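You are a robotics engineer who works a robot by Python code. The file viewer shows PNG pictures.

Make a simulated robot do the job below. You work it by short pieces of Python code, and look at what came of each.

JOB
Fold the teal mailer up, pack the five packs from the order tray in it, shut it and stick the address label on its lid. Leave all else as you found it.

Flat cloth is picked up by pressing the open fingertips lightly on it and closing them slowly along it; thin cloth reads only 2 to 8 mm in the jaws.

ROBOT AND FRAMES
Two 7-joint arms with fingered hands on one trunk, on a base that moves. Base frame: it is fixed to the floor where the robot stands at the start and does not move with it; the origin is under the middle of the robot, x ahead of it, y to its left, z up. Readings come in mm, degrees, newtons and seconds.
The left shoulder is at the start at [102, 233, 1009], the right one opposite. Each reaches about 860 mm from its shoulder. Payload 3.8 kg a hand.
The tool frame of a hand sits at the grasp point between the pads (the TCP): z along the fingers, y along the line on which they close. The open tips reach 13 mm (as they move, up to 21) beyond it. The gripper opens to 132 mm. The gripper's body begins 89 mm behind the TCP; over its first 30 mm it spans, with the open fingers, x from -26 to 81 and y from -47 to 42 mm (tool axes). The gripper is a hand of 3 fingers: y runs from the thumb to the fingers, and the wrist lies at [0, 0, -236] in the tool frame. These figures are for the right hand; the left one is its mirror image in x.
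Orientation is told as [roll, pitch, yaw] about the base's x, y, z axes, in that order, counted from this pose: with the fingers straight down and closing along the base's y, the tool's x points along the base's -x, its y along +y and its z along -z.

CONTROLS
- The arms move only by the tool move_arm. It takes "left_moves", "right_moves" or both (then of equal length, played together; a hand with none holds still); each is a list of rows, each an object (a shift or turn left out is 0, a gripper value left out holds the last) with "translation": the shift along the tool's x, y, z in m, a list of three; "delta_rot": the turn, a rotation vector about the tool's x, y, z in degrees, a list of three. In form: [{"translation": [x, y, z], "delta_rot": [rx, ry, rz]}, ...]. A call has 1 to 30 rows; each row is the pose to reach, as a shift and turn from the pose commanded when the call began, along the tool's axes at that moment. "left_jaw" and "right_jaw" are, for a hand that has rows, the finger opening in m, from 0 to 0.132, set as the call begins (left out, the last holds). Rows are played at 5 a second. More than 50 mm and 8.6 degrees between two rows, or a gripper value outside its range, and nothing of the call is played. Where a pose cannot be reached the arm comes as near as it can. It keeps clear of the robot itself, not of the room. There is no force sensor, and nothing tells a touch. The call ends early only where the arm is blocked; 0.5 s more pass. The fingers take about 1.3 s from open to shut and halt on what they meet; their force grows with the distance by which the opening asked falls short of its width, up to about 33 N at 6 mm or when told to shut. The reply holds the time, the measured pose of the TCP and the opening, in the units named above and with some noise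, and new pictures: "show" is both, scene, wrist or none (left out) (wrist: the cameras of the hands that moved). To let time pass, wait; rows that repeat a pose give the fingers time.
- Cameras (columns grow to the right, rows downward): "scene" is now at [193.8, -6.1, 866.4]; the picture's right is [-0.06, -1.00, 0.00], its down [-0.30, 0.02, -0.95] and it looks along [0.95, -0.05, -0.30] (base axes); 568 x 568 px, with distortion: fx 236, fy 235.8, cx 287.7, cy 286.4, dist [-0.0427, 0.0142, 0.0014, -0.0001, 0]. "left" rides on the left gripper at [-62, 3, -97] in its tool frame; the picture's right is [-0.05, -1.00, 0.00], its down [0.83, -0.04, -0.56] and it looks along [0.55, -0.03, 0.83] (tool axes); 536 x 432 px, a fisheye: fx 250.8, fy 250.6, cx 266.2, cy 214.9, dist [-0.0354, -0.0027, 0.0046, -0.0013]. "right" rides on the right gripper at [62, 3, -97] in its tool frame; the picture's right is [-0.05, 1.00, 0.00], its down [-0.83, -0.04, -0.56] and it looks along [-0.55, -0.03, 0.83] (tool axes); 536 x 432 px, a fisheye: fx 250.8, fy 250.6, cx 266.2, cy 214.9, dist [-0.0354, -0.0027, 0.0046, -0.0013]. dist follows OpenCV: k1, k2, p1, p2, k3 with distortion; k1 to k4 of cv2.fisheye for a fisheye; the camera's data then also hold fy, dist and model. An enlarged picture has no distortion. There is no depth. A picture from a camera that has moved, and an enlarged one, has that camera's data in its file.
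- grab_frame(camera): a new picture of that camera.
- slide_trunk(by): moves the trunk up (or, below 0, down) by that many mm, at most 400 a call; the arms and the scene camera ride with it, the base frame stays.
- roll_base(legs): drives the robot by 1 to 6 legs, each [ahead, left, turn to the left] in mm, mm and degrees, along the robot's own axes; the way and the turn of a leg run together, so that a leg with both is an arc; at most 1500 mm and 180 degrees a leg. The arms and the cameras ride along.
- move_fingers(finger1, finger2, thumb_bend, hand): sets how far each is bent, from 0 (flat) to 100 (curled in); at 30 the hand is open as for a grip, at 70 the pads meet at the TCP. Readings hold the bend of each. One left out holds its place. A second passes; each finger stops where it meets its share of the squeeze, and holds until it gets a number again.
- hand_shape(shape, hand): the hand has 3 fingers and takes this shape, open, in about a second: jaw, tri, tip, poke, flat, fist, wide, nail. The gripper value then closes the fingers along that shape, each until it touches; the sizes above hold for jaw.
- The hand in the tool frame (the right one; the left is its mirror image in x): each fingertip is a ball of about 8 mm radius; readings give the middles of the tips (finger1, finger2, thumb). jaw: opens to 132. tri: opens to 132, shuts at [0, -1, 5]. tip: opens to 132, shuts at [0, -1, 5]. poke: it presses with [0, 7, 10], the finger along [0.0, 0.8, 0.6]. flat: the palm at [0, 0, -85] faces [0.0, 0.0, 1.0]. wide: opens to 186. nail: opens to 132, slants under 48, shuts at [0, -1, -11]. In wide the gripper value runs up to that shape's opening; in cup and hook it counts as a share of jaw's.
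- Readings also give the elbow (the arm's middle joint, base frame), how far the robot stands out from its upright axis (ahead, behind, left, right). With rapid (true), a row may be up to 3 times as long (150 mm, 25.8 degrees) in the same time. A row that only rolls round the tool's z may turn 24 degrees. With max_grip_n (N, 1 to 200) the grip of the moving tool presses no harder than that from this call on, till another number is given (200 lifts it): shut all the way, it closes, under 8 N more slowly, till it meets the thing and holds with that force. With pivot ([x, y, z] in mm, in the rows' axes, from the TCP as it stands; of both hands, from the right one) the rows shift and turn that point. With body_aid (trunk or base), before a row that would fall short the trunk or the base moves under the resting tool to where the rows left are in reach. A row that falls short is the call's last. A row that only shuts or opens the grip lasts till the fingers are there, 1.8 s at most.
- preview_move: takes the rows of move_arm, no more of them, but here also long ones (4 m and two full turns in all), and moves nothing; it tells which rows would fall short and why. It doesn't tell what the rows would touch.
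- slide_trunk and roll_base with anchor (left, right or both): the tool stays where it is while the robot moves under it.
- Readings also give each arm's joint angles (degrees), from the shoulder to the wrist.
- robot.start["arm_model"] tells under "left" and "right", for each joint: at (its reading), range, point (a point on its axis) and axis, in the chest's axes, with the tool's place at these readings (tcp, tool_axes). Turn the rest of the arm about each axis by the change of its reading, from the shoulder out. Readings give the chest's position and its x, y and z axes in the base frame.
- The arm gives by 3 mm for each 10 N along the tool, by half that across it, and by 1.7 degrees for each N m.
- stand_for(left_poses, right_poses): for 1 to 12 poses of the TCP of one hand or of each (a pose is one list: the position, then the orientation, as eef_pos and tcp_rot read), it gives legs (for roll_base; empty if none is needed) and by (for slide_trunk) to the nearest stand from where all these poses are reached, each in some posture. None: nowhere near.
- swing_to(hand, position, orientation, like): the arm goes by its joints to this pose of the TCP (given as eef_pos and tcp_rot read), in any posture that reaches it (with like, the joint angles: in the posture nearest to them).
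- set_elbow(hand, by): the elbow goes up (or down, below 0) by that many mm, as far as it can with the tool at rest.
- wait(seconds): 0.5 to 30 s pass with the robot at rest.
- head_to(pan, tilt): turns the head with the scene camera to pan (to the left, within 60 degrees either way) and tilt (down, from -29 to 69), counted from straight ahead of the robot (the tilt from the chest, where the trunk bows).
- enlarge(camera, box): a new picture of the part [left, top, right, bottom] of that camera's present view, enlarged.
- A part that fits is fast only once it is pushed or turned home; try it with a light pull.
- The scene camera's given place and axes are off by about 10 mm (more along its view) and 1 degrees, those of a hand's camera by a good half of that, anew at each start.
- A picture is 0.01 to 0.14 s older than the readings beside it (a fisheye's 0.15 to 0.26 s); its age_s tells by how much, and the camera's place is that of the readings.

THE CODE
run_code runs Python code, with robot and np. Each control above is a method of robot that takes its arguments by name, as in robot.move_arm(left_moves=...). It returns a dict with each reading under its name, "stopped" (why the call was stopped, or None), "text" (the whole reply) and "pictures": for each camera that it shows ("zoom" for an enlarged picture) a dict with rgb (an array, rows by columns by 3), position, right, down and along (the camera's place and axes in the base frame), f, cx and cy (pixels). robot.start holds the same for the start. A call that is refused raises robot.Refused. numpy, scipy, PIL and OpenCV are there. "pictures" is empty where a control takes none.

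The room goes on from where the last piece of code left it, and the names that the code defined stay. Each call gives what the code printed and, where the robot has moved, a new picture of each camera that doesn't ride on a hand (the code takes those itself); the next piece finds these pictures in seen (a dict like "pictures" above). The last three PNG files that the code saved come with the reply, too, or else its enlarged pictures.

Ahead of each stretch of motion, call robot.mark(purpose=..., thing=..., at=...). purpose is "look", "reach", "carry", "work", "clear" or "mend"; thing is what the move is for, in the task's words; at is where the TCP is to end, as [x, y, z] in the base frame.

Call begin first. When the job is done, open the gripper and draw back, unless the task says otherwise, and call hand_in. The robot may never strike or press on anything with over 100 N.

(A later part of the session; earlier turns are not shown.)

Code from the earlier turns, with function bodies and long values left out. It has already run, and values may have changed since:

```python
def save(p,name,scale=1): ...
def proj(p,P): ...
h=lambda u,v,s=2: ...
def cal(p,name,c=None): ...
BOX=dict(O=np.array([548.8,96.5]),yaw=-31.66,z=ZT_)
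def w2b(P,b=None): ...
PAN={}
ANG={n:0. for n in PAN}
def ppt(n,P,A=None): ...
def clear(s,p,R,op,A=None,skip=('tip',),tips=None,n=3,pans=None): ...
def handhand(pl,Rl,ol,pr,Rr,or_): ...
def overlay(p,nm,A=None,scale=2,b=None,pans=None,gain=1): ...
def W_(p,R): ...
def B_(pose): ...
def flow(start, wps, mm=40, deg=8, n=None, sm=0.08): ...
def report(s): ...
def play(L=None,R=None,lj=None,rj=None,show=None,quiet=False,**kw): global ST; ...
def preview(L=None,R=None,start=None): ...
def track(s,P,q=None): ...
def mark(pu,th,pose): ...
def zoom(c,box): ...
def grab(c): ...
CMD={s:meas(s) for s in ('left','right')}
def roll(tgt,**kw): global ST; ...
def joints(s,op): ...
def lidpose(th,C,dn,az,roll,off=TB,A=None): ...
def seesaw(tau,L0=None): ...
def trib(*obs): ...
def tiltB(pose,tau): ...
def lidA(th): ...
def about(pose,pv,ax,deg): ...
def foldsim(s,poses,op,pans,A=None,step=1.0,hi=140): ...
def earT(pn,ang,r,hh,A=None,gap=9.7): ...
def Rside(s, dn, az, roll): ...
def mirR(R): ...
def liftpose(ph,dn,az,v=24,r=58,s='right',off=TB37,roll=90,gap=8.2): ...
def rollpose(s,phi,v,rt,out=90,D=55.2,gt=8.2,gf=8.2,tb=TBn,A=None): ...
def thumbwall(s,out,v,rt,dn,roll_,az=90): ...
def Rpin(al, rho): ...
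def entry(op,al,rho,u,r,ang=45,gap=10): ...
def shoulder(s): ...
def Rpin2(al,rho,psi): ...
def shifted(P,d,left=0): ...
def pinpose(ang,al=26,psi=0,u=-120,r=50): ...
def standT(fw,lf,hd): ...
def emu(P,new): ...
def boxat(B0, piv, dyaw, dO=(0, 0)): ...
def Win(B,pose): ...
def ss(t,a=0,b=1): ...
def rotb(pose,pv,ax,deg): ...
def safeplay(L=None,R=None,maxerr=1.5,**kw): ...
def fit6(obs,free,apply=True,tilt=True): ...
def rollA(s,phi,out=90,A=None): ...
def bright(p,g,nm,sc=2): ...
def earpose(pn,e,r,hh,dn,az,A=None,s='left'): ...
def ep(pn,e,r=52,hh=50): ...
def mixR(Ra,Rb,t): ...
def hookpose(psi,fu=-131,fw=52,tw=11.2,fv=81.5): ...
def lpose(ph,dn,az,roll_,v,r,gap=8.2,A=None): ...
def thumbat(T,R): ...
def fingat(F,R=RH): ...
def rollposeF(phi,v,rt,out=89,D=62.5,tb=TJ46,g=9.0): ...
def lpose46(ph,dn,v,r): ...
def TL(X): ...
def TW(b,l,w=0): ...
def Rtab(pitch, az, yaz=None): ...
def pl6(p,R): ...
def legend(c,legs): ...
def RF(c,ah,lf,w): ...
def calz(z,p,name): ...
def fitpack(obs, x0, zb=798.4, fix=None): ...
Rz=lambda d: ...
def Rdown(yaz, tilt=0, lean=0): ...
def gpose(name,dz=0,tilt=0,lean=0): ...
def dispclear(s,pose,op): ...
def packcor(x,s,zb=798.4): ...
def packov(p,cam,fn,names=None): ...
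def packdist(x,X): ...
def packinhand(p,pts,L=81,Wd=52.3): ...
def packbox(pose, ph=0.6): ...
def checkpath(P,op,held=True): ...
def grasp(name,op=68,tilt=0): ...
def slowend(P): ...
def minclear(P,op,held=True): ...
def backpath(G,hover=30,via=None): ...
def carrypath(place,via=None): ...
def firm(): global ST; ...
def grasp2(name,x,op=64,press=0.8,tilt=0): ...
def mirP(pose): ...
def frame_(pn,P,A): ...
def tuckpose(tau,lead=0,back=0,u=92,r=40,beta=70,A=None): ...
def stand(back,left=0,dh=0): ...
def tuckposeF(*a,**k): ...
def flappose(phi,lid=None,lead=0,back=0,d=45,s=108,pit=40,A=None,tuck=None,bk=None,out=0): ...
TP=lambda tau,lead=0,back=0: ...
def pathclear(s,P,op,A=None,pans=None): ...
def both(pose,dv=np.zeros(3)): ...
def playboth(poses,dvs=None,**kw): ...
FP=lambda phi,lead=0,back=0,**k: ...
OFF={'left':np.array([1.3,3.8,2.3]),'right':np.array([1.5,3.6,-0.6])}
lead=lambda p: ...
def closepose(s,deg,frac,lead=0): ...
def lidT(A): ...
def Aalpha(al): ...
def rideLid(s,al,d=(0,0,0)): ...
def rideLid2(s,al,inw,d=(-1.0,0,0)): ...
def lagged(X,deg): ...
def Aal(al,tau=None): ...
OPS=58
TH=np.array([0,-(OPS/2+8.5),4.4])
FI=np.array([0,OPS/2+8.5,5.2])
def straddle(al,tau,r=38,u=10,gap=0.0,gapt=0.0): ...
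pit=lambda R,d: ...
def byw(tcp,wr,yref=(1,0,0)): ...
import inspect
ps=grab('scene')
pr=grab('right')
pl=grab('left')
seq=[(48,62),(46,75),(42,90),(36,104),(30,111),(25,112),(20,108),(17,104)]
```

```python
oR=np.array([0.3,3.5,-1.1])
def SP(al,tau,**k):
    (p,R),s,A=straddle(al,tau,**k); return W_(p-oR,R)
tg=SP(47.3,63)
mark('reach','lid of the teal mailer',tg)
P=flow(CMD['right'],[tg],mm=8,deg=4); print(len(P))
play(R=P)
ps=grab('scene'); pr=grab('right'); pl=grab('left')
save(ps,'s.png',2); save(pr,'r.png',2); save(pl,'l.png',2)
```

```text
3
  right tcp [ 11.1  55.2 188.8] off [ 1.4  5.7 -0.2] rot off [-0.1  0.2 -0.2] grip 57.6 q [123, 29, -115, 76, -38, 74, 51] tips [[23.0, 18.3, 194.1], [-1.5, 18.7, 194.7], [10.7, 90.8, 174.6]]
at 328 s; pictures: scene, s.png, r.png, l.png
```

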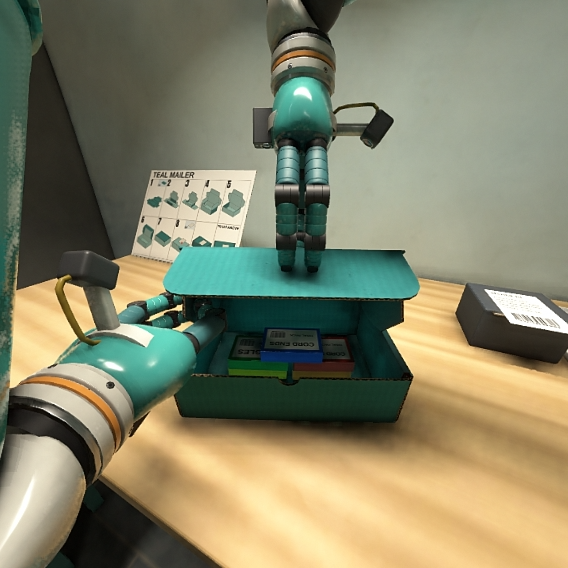

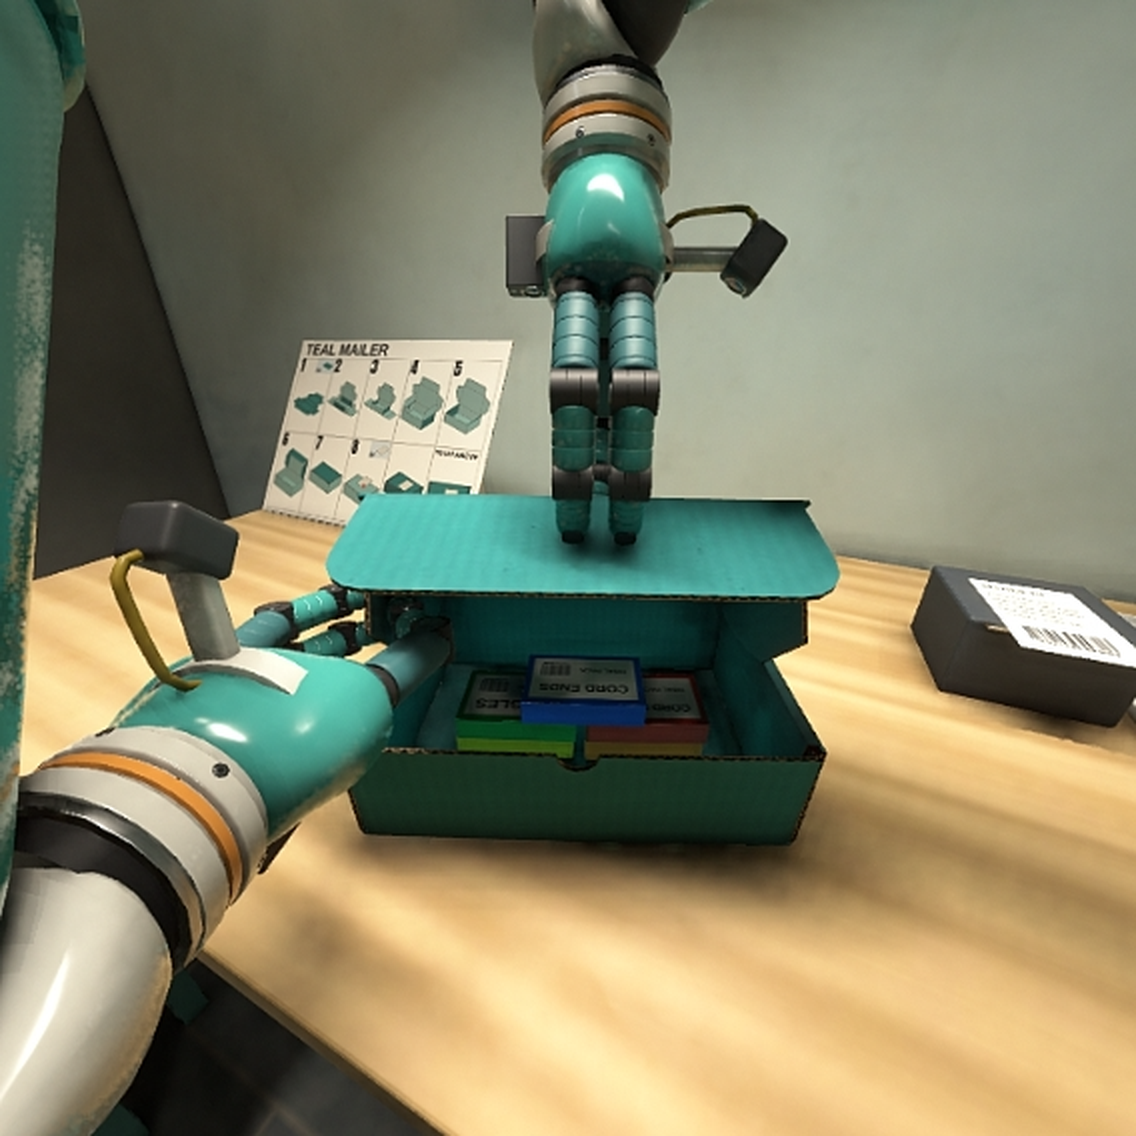

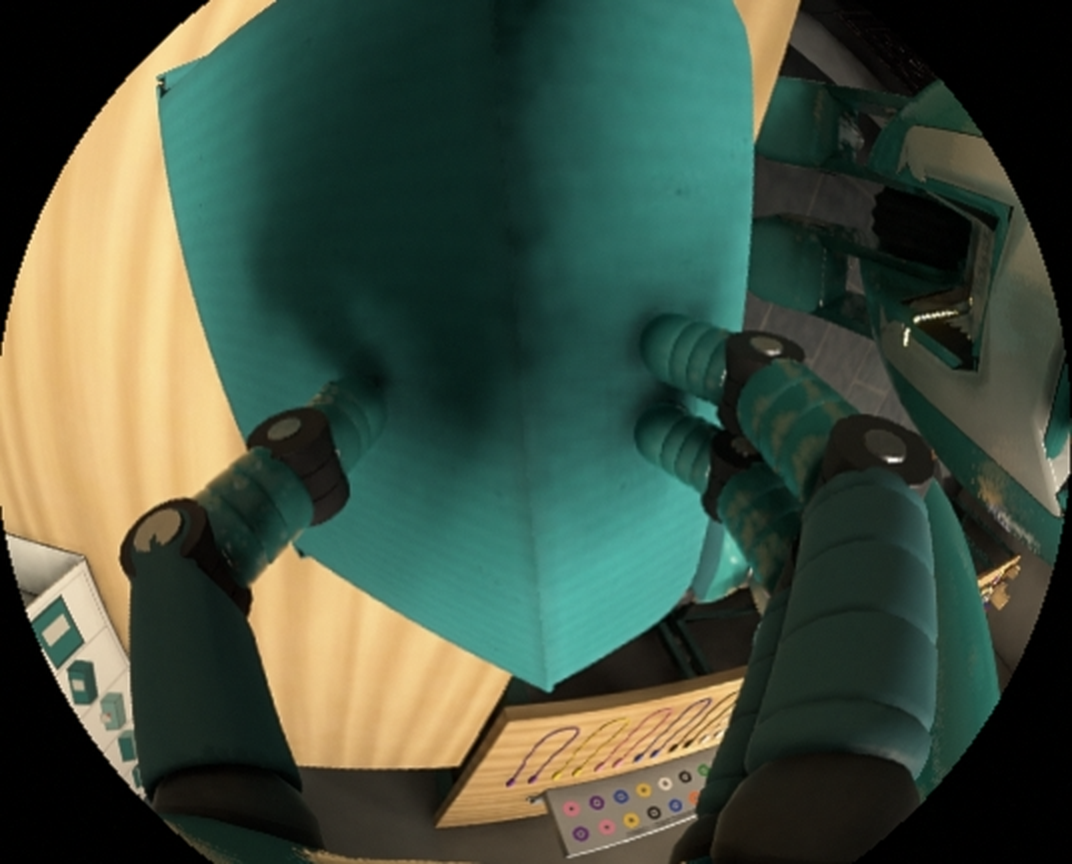

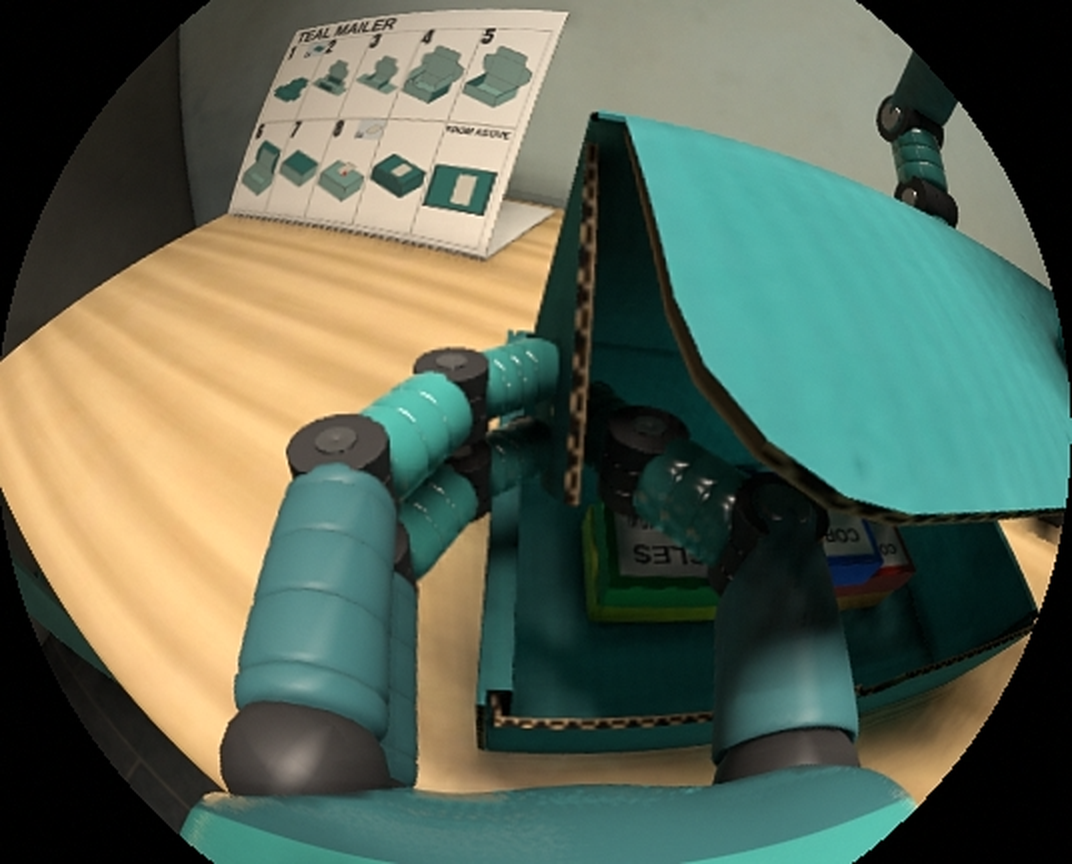

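```python
A=Aal(47,67)
print(PAN['flL'])
poly=np.array(PAN['flL']) if not isinstance(PAN['flL'],dict) else None
try:
    print(ppt('flL',np.c_[poly,np.zeros(len(poly))],A).round(1))
except Exception as e: print(e)
ex=[byw((112,27,128),(116,-203,178)),byw((119,0,130),(112,-226,196)),byw((145,-4,132),(112,-222,208)),byw((178,2,138),(116,-210,228))]
un=[byw((200,40,165),(140,-150,295)),byw((188,62,218),(165,-60,420),(1,-0.25,0))]
oL=np.array([-0.5,3.3,3.3])
print(B_(CMD['left']))
exL=[W_(mirP(p)[0]-oL,mirP(p)[1]) for p in ex]; unL=[W_(mirP(p)[0]-oL,mirP(p)[1]) for p in un]
P=flow(CMD['left'],exL,mm=20,deg=5); print(len(P))
for p in P:
    pb,Rb=B_(p); print((pb+oL).round(0),clear('left',pb+oL,Rb,24,A,skip=()))
preview(L=P)
```

```text
{'par': 'lid', 'hp': array([-115.5,    0. ,    1.5]), 'ax': array([0., 1., 0.]), 'poly': array([[-115.5,  241. ],
       [-125. ,  243. ],
       [-137. ,  250. ],
       [-149. ,  261. ],
       [-162. ,  277. ],
       [-181. ,  309. ],
       [-181. ,  368.5],
       [-115.5,  391.5]])}
object of type 'NoneType' has no len()
(array([-111.56981701,   50.70938103,  121.44080282]), array([[ 0.05086725, -0.99868099,  0.00698572],
       [-0.16179838, -0.00133834,  0.98682293],
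       [-0.98551195, -0.05132724, -0.16165304]]))
6
[-112.   35.  127.] [(6.6, 'flL', 'thtip'), (21.2, 'tuck', 'thp'), (27.5, 'topL', 'f2tip')]
[-115.   16.  129.] [(4.2, 'flL', 'thtip'), (23.7, 'tuck', 'thm'), (30.0, 'topL', 'f2tip')]
[-123.   -0.  130.] [(13.1, 'flL', 'thtip'), (25.2, 'tuck', 'thm'), (34.3, 'topL', 'f2tip')]
[-141.   -3.  132.] [(17.8, 'flL', 'thtip'), (27.0, 'tuck', 'thm'), (42.0, 'topL', 'thtip')]
[-159.   -1.  135.] [(27.4, 'tuck', 'thm'), (29.4, 'flL', 'thd'), (46.3, 'topL', 'thtip')]
[-178.    2.  138.] [(28.8, 'tuck', 'thm'), (40.4, 'flL', 'thd'), (55.2, 'topL', 'thd')]
every row is in reach
left fingertips at the last pose, as now bent (base frame): [[591.0, 146.0, 943.0], [581.0, 146.0, 921.0], [588.0, 132.0, 931.0]]
at 328 s; pictures: scene
```

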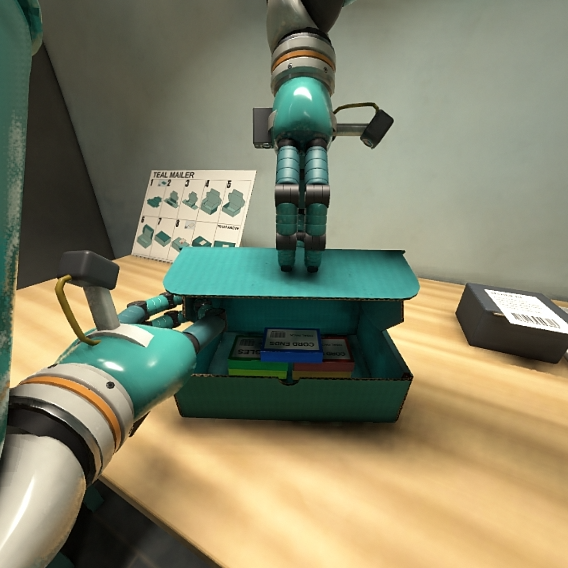

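```python
mark('clear','side flap of the teal mailer',exL[-1])
play(L=[CMD['left']],lj=24)
play(L=P)
ps=grab('scene'); pr=grab('right'); pl=grab('left')
save(ps,'s.png',2); save(pr,'r.png',2); save(pl,'l.png',2); report('right')
```

```text
left tcp [-111.9   54.   124.9] off [-0.3  3.3  3.5] rot off [-0.  -0.1 -0.2] grip 25.5 q [112, 10, -146, 130, -163, 113, 87] tips [[-131.7, 60.6, 135.1], [-132.2, 57.9, 110.4], [-90.8, 57.5, 125.5]]
  left tcp [-176.6    1.2  136.9] off [0.9 2.5 2.2] rot off [-0.1 -0.1  0.2] grip 25.6 q [124, 7, -145, 142, -138, 100, 96] tips [[-196.5, 5.5, 148.2], [-197.0, -3.8, 125.8], [-157.2, 9.6, 133.5]]
  right tcp [ 11.   55.2 188.4] off [ 1.3  5.6 -0.6] rot off [-0.   0.  -0.2] grip 58.2 q [123, 29, -115, 76, -38, 74, 52] tips [[22.9, 18.2, 193.7], [-0.7, 17.9, 193.1], [10.6, 90.7, 174.2]]
at 331 s; pictures: scene, s.png, r.png, l.png
```

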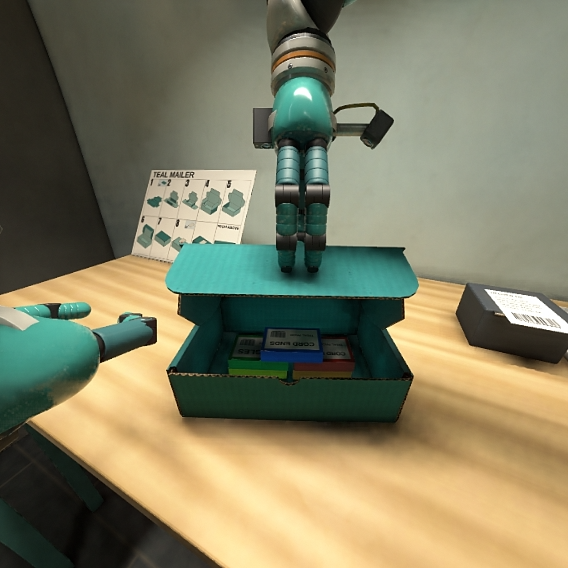

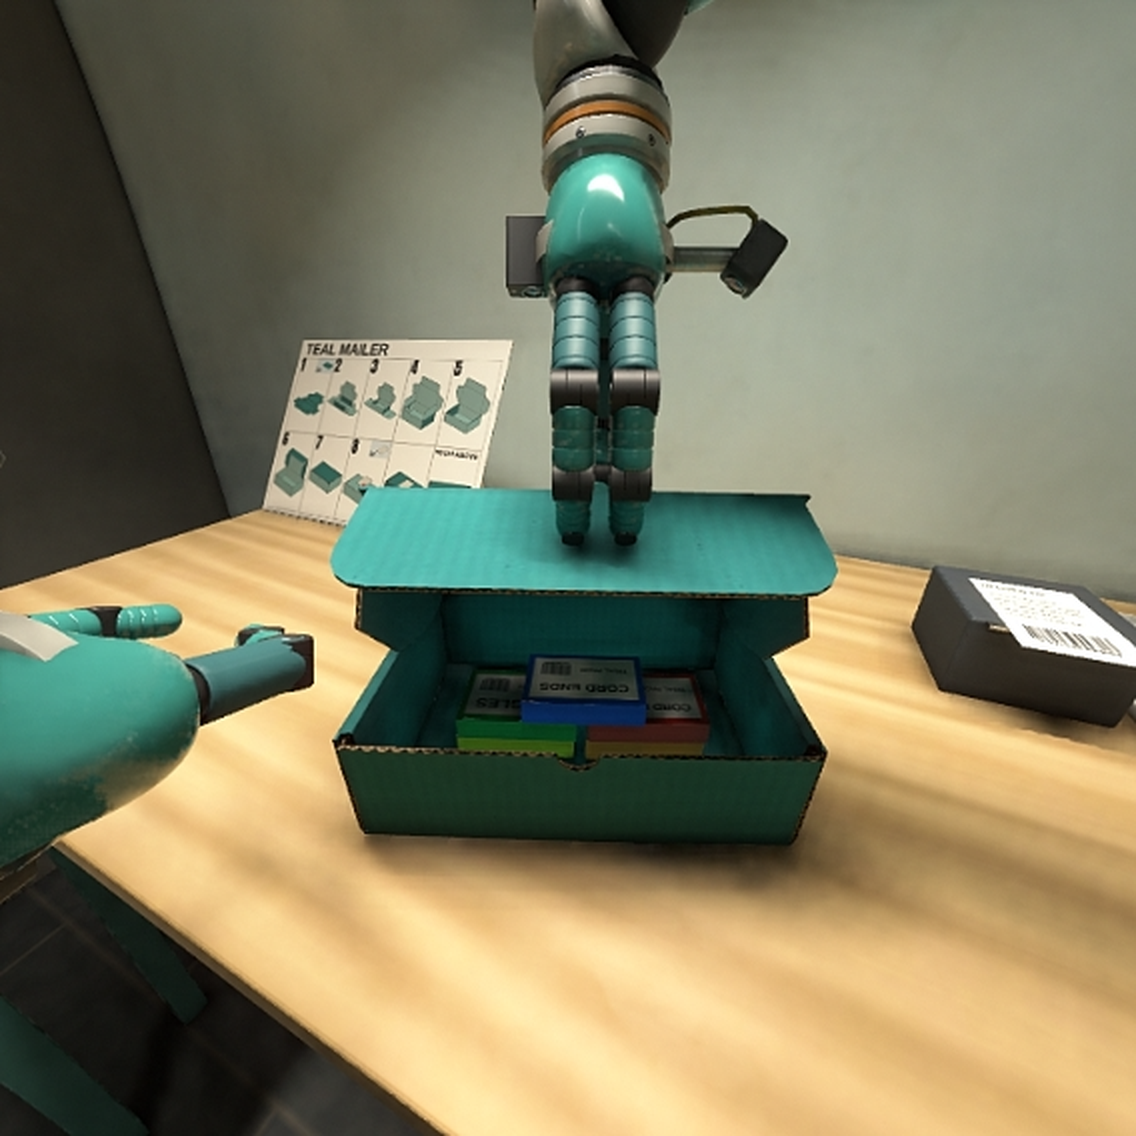

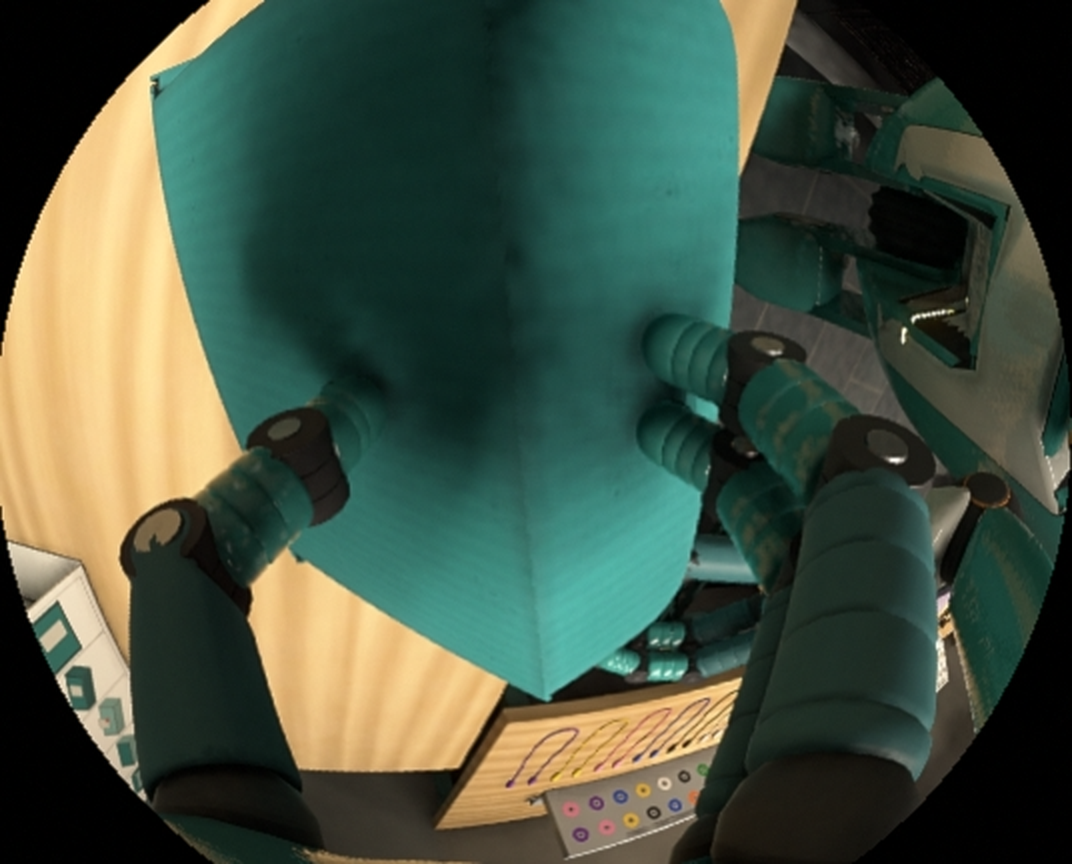

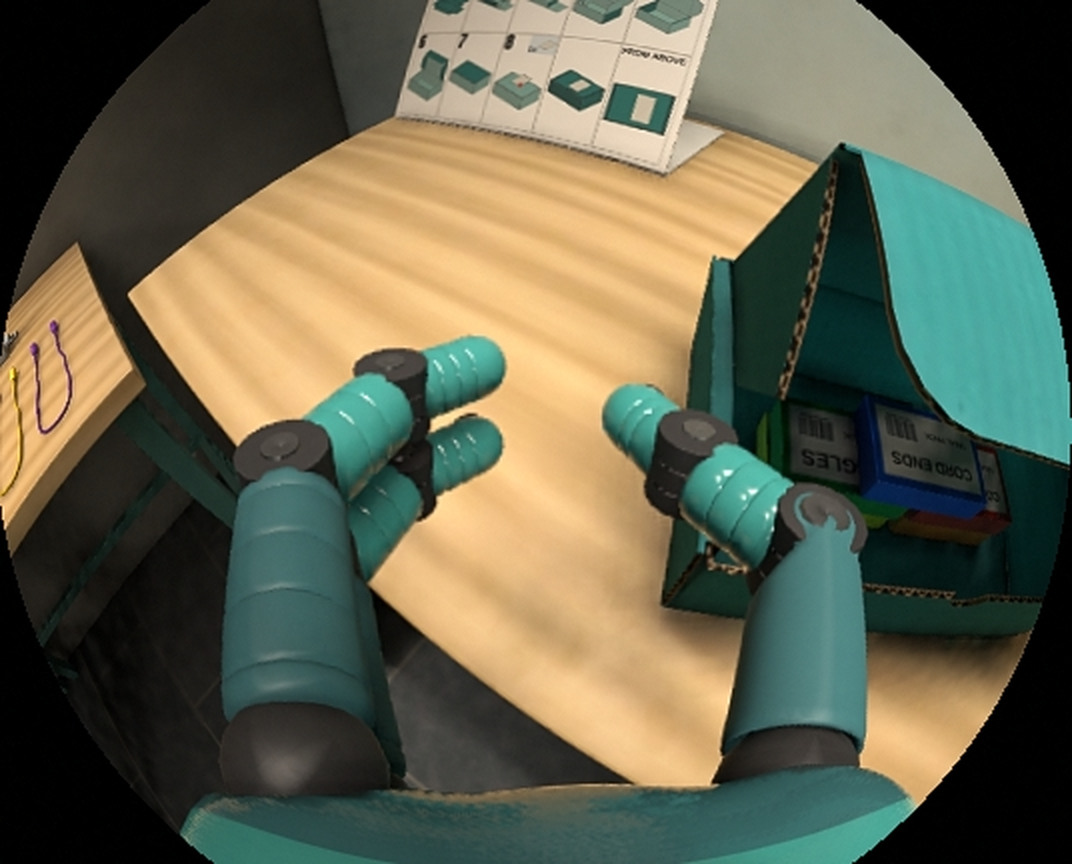

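```python
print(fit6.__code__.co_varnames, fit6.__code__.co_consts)
import dis
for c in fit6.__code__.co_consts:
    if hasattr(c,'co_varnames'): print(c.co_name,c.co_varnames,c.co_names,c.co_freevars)
print(PAN['tuck']['poly'],PAN['lid']['poly'],PAN['front']['poly'],PAN['base']['poly'])
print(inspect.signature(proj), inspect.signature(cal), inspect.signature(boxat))
```

```text
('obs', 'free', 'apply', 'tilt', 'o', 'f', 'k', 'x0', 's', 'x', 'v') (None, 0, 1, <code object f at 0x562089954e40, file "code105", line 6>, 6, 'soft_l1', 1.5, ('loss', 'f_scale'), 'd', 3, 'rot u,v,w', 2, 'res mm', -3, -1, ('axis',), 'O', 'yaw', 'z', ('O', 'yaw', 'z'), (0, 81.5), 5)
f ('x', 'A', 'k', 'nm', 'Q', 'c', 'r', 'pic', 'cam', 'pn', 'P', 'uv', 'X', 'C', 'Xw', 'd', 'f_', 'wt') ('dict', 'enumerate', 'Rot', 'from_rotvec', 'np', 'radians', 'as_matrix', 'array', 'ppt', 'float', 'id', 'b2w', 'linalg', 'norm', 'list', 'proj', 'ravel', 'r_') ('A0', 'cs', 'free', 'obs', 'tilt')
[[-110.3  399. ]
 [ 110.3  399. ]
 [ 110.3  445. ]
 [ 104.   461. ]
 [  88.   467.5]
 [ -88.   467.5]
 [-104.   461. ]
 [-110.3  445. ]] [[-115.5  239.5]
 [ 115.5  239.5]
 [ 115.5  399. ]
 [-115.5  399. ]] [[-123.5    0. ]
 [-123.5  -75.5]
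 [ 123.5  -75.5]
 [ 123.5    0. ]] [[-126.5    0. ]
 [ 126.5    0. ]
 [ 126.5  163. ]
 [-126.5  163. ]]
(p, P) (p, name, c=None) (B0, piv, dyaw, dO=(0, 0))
at 331 s; pictures: none, as the robot has not moved
```

```python
def H(u,v): return h(u,v)
obs=[(ps,'scene','lid',(-115.5,399,0),H(366,489)),(ps,'scene','lid',(115.5,399,0),H(809,495)),
     (ps,'scene','front',(-126.5,-75.5,0),H(334,743)),(ps,'scene','front',(126.5,-75.5,0),H(827,753)),
     (ps,'scene','base',(-126.5,0,0),H(364,833)),(ps,'scene','base',(126.5,0,0),H(793,843)),
     (ps,'scene','tuck',(-88,467.5,0),H(372,587)),(ps,'scene','tuck',(88,467.5,0),H(795,595)),
     (pl,'left','lid',(-115.5,399,0),H(841,146)),(pl,'left','base',(-126.5,0,0),H(662,604)),
     (pr,'right','lid',(-115.5,399,0),H(548,699)),(pr,'right','lid',(115.5,239.5,0),H(154,92)),(pr,'right','lid',(-115.5,239.5,0),H(296,557))]
try:
    fit6(obs,['lid','tuck'],apply=False,tilt=False)
except Exception as e:
    import traceback; traceback.print_exc()
```

```text
d [2.3 0.3 0. ] rot u,v,w [-0.    0.   -0.17] {'lid': np.float64(42.9), 'tuck': np.float64(68.8)} res mm [3.8 1.3 1.6 2.8 3.5 3.1 1.3 0.5 4.6 2.6 0.4 3.7 5.9]
at 331 s; pictures: none, as the robot has not moved
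```

```python
fit6(obs,['lid','tuck'],apply=True,tilt=False)
oR=np.array([1.0,5.0,-0.6])
wps=[SP(46,73,u=8.5),SP(42,88,u=8.5),SP(36,103,u=8.5),SP(31,110,u=8.5)]
P=flow(CMD['right'],wps,mm=7,deg=4); print(len(P))
preview(R=P)
mark('work','lid of the teal mailer',wps[-1])
play(R=P)
ps=grab('scene'); pr=grab('right'); pl=grab('left')
A=Aal(31,110)
overlay(ps,'scene',A).save('s.png'); save(pr,'r.png',2); overlay(pl,'left',A).save('l.png')
```

```text
d [2.3 0.3 0. ] rot u,v,w [-0.    0.   -0.17] {'lid': np.float64(42.9), 'tuck': np.float64(68.8)} res mm [3.8 1.3 1.6 2.8 3.5 3.1 1.3 0.5 4.6 2.6 0.4 3.7 5.9]
8
every row is in reach
right fingertips at the last pose, as now bent (base frame): [[599.0, -59.0, 921.0], [598.0, -35.0, 920.0], [672.0, -44.0, 934.0]]
  right tcp [  8.3  44.3 137.7] off [0.8 3.2 2.1] rot off [ 0.   0.2 -0.3] grip 58.9 q [136, 25, -129, 103, -61, 38, 81] tips [[20.2, 8.5, 125.6], [-3.5, 8.7, 126.1], [8.6, 83.9, 138.8]]
at 333 s; pictures: scene, s.png, r.png, l.png
```

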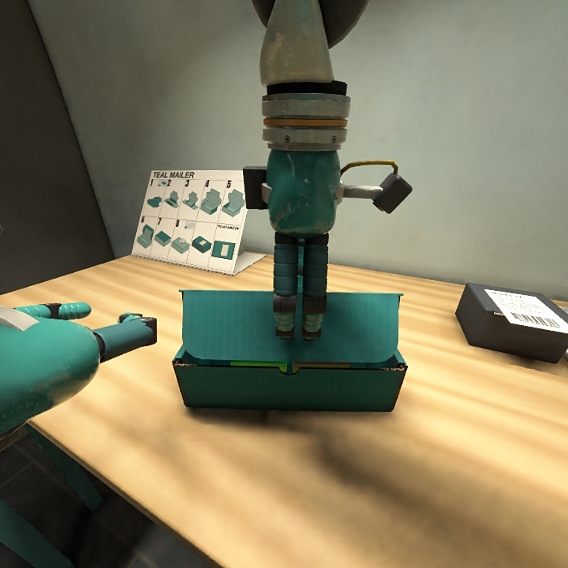

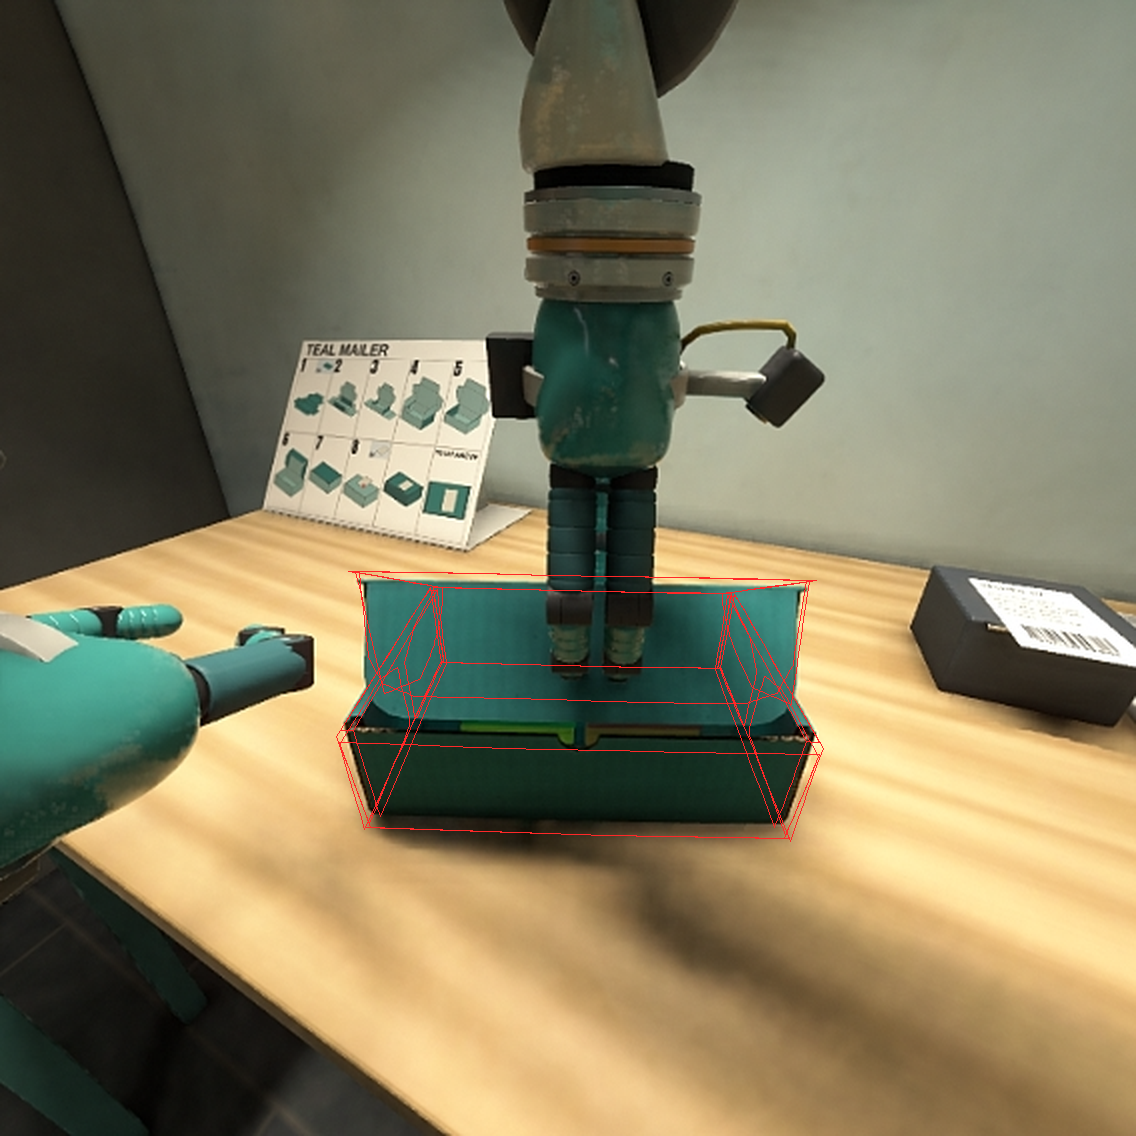

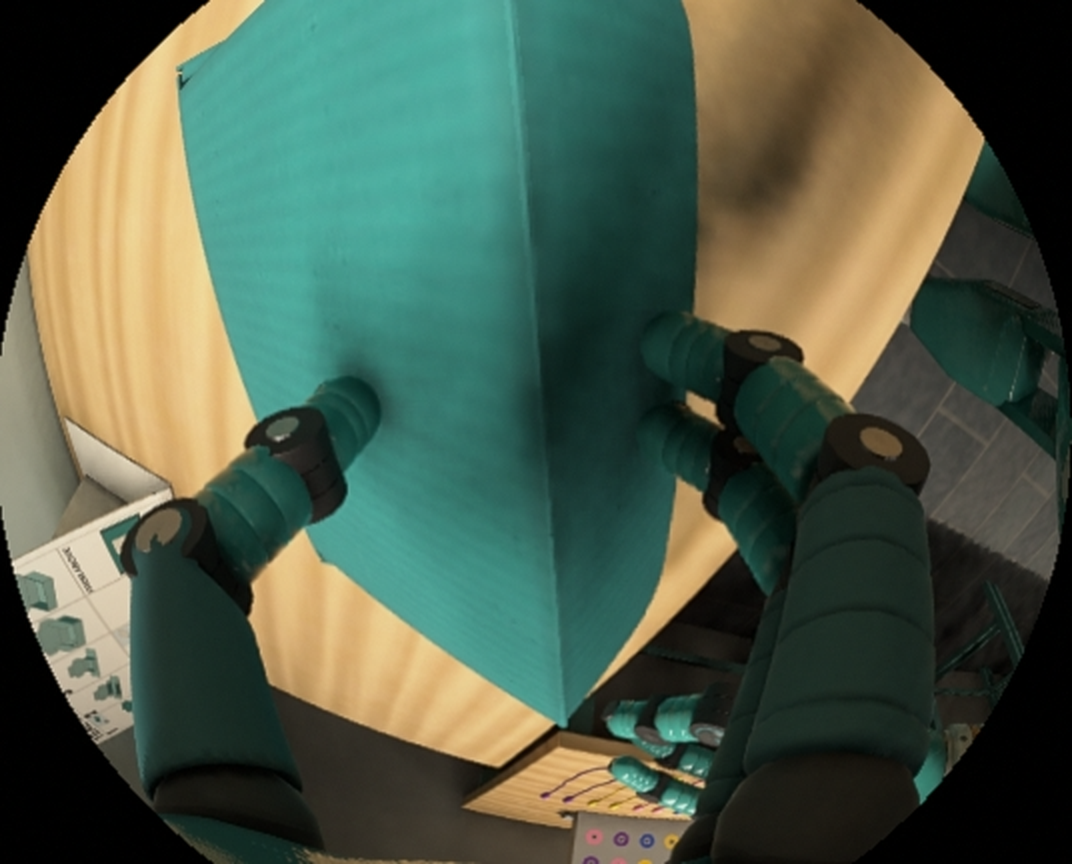

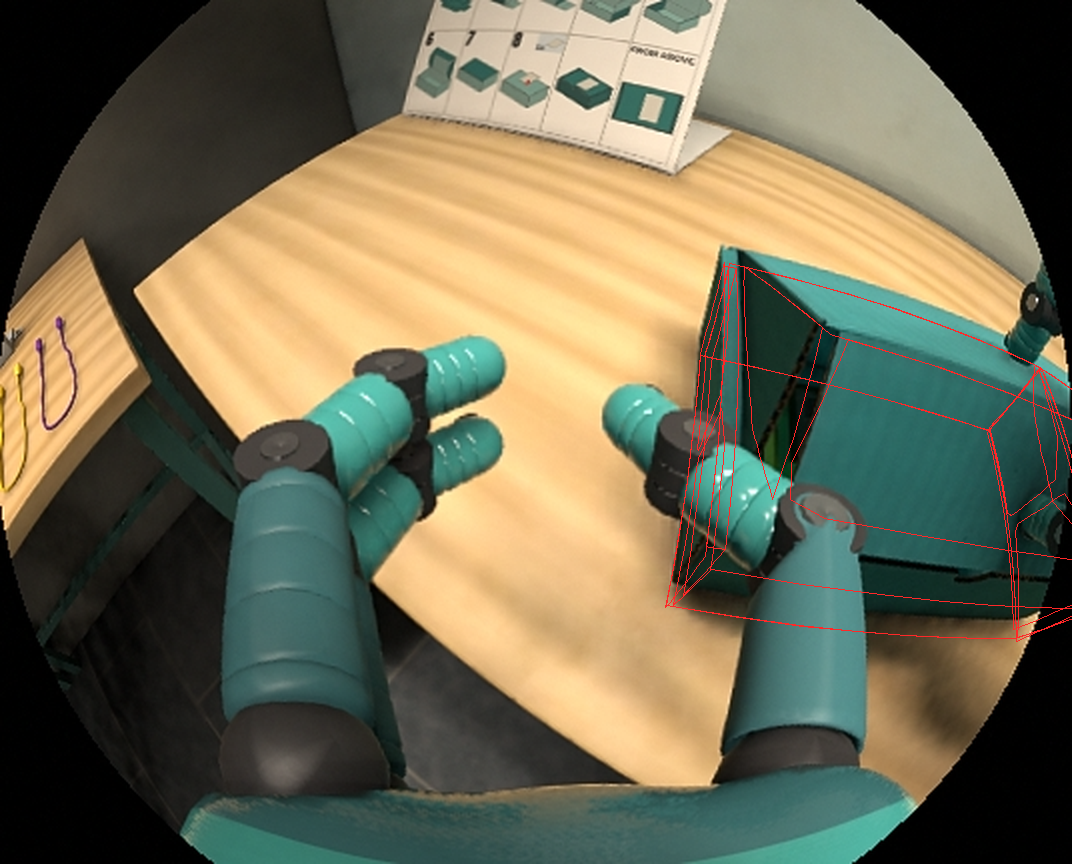

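```python
z1=zoom('scene',[165,275,265,415]); z2=zoom('scene',[320,275,420,415]); z3=zoom('left',[325,110,536,330])
bright(z1,1.8,'a.png',1); bright(z2,1.8,'b.png',1); bright(z3,2.0,'c.png',1)
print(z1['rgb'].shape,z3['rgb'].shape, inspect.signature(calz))
```

```text
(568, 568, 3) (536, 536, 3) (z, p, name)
at 333 s; pictures: a.png, b.png, c.png
```

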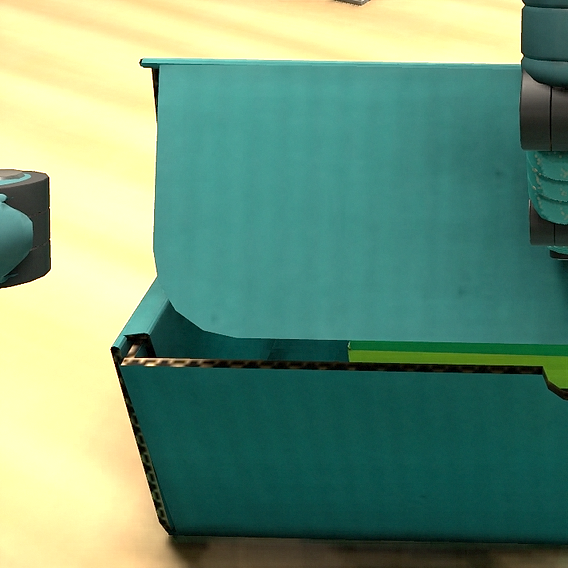

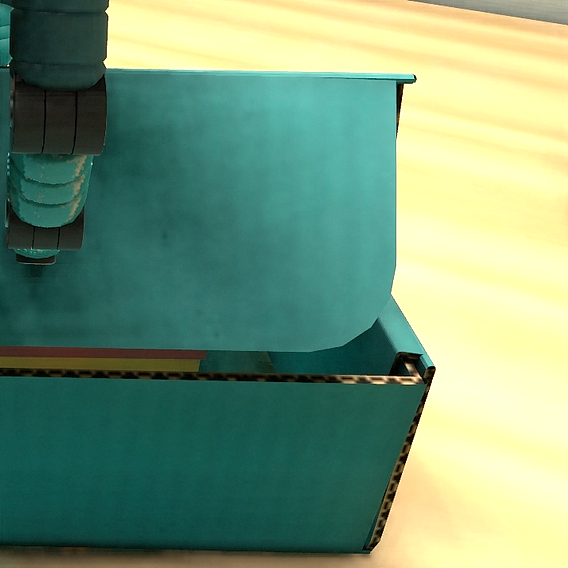

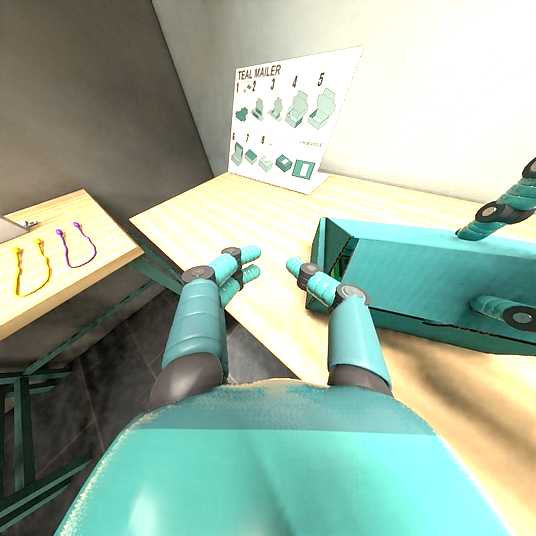

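```python
z3=zoom('left',[330,115,440,315]); bright(z3,2.2,'c.png',2)
z4=zoom('left',[400,240,510,320]); bright(z4,2.5,'d.png',2)
c1=calz(z1,ps,'scene'); c2=calz(z2,ps,'scene')
print(type(c1), c1.keys() if hasattr(c1,'keys') else None)
```

```text
<class 'dict'> dict_keys(['position', 'right', 'down', 'along', 'f', 'cx', 'cy', 'age_s', 'rgb'])
at 333 s; pictures: c.png, d.png
```

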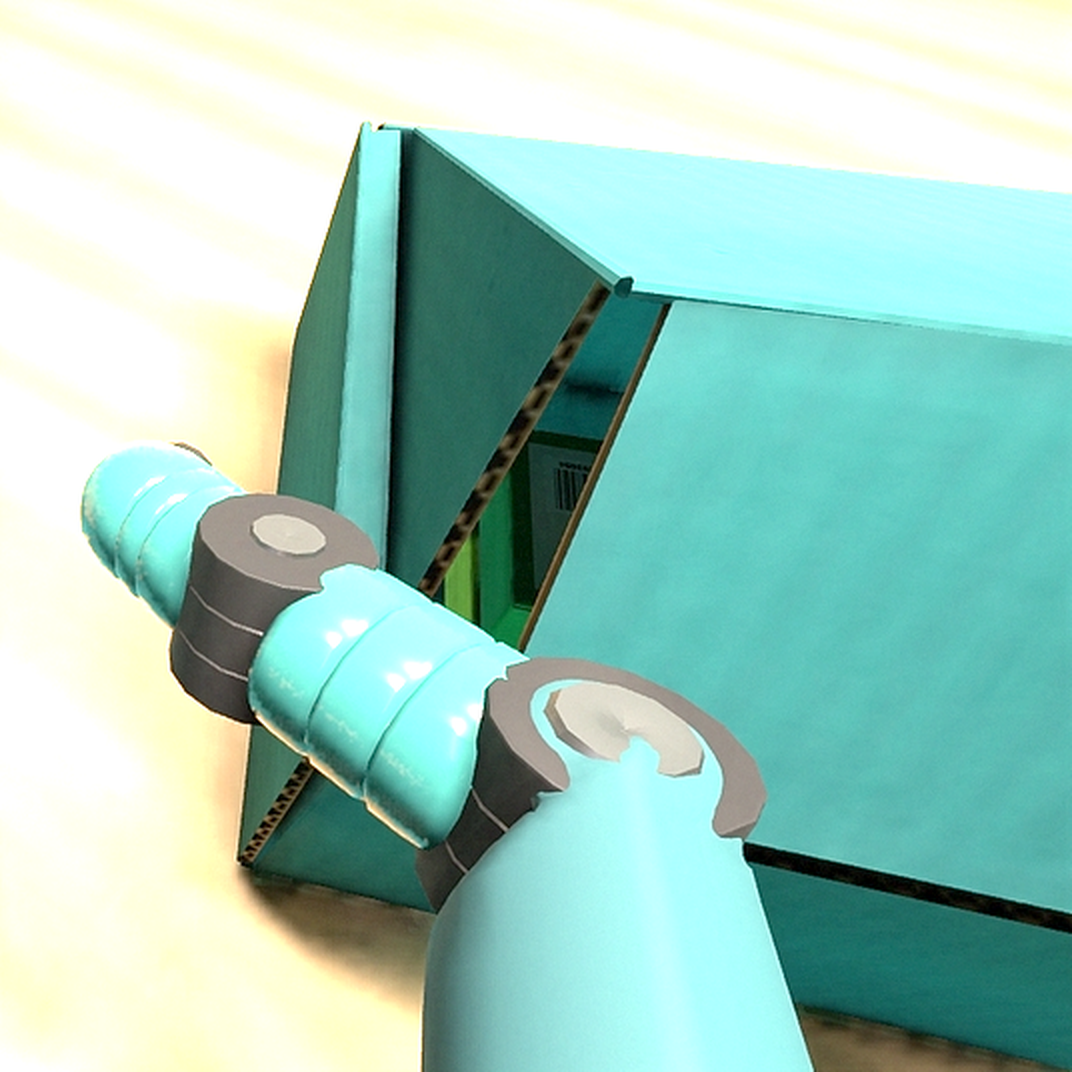

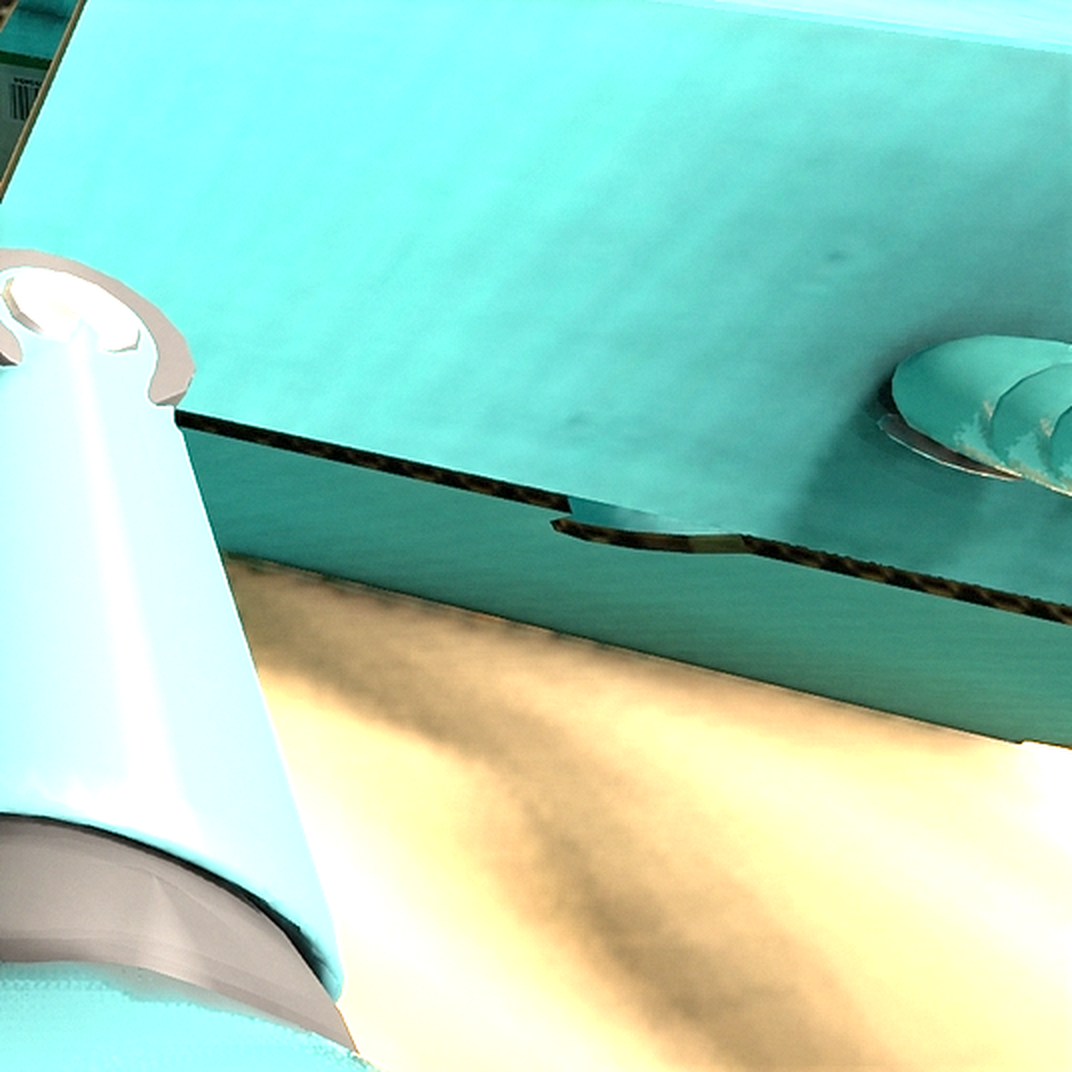

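```python
def zp(z,par,nm,u,v,sc=1):
    # zoom px -> parent px via a far point
    c=calz(z,par,nm); d=c['along']+ (u/sc-c['cx'])/c['f']*np.array(c['right'])+(v/sc-c['cy'])/c['f']*np.array(c['down'])
    X=np.array(c['position'])+300*np.array(d); return np.ravel(proj(cal(par,nm),X[None]))
obs=[(ps,'scene','lid',(-115.5,399,0),zp(z1,ps,'scene',141,61)),(ps,'scene','lid',(115.5,399,0),zp(z2,ps,'scene',415,76)),
     (ps,'scene','front',(-123.5,-75.5,0),zp(z1,ps,'scene',121,366)),(ps,'scene','front',(123.5,-75.5,0),zp(z2,ps,'scene',425,385)),
     (ps,'scene','base',(-126.5,0,0),zp(z1,ps,'scene',167,535)),(ps,'scene','base',(126.5,0,0),zp(z2,ps,'scene',373,552)),
     (ps,'scene','tuck',(-88,467.5,0),zp(z1,ps,'scene',243,338)),(ps,'scene','tuck',(88,467.5,0),zp(z2,ps,'scene',312,352)),
     (pl,'left','lid',(-115.5,399,0),zp(z3,pl,'left',625,285,2)),(pl,'left','base',(-126.5,0,0),zp(z3,pl,'left',240,864,2)),
     (pl,'left','lid',(-115.5,239.5,0),zp(z3,pl,'left',414,128,2)),
     (pr,'right','lid',(-115.5,399,0),H(565,726)),(pr,'right','lid',(115.5,239.5,0),H(180,84))]
B0=dict(BOX); A0=dict(ANG)
ANG.update(lid=62,tuck=100)
fit6(obs,['lid','tuck','front'],apply=True,tilt=False)
print(ANG)
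for pn,P_ in [('tuck',(0,467.5,0)),('tuck',(0,467.5,3)),('front',(0,-75.5,0)),('front',(0,-75.5,3)),('lid',(0,399,0))]:
    print(pn,P_,ppt(pn,np.array(P_,float)).round(1))
report('right')
overlay(ps,'scene',ANG).save('s.png'); overlay(pl,'left',ANG).save('l.png'); overlay(pr,'right',ANG).save('r.png')
print(w2b(np.array(cal(pl,'left')['position'])),w2b(np.array(cal(ps,'scene')['position'])))
```

```text
d [ 0.7 11.1 -0. ] rot u,v,w [0.   0.   0.14] {'lid': np.float64(62.6), 'tuck': np.float64(89.2), 'front': np.float64(85.3)} res mm [1.4 1.2 1.1 1.8 2.3 1.  1.5 0.4 3.8 1.3 1.8 1.4 1.7]
{'base': 0.0, 'front': 85.32744852099403, 'back': np.float64(90.0), 'lid': 62.608692099431586, 'tuck': 89.23952366352181, 'efR': 90, 'ebR': 90, 'outR': 89.68157372510407, 'topR': 86.4027993714056, 'inR': 93.41562690349032, 'flR': 90, 'efL': 90, 'ebL': 90, 'outL': 90, 'topL': 87, 'inL': 93, 'flL': 97.45226483699955}
tuck (0, 467.5, 0) [  0.  -12.3  91.7]
tuck (0, 467.5, 3) [ 0.  -9.6 90.3]
front (0, -75.5, 0) [ 0.  -7.6 76.6]
front (0, -75.5, 3) [ 0.  -4.7 76.9]
lid (0, 399, 0) [  0.   22.1 152.7]
  right tcp [  7.5  33.3 137.7] off [0.8 3.2 2.1] rot off [ 0.   0.2 -0.3] grip 58.9 q [136, 25, -129, 103, -61, 38, 81] tips [[19.3, -2.6, 125.6], [-4.4, -2.3, 126.1], [7.9, 72.8, 138.8]]
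[-160.34028624  -75.76719346  236.99814919] [  -0.28066302 -191.34586319  263.13584558]
at 333 s; pictures: s.png, l.png, r.png
```

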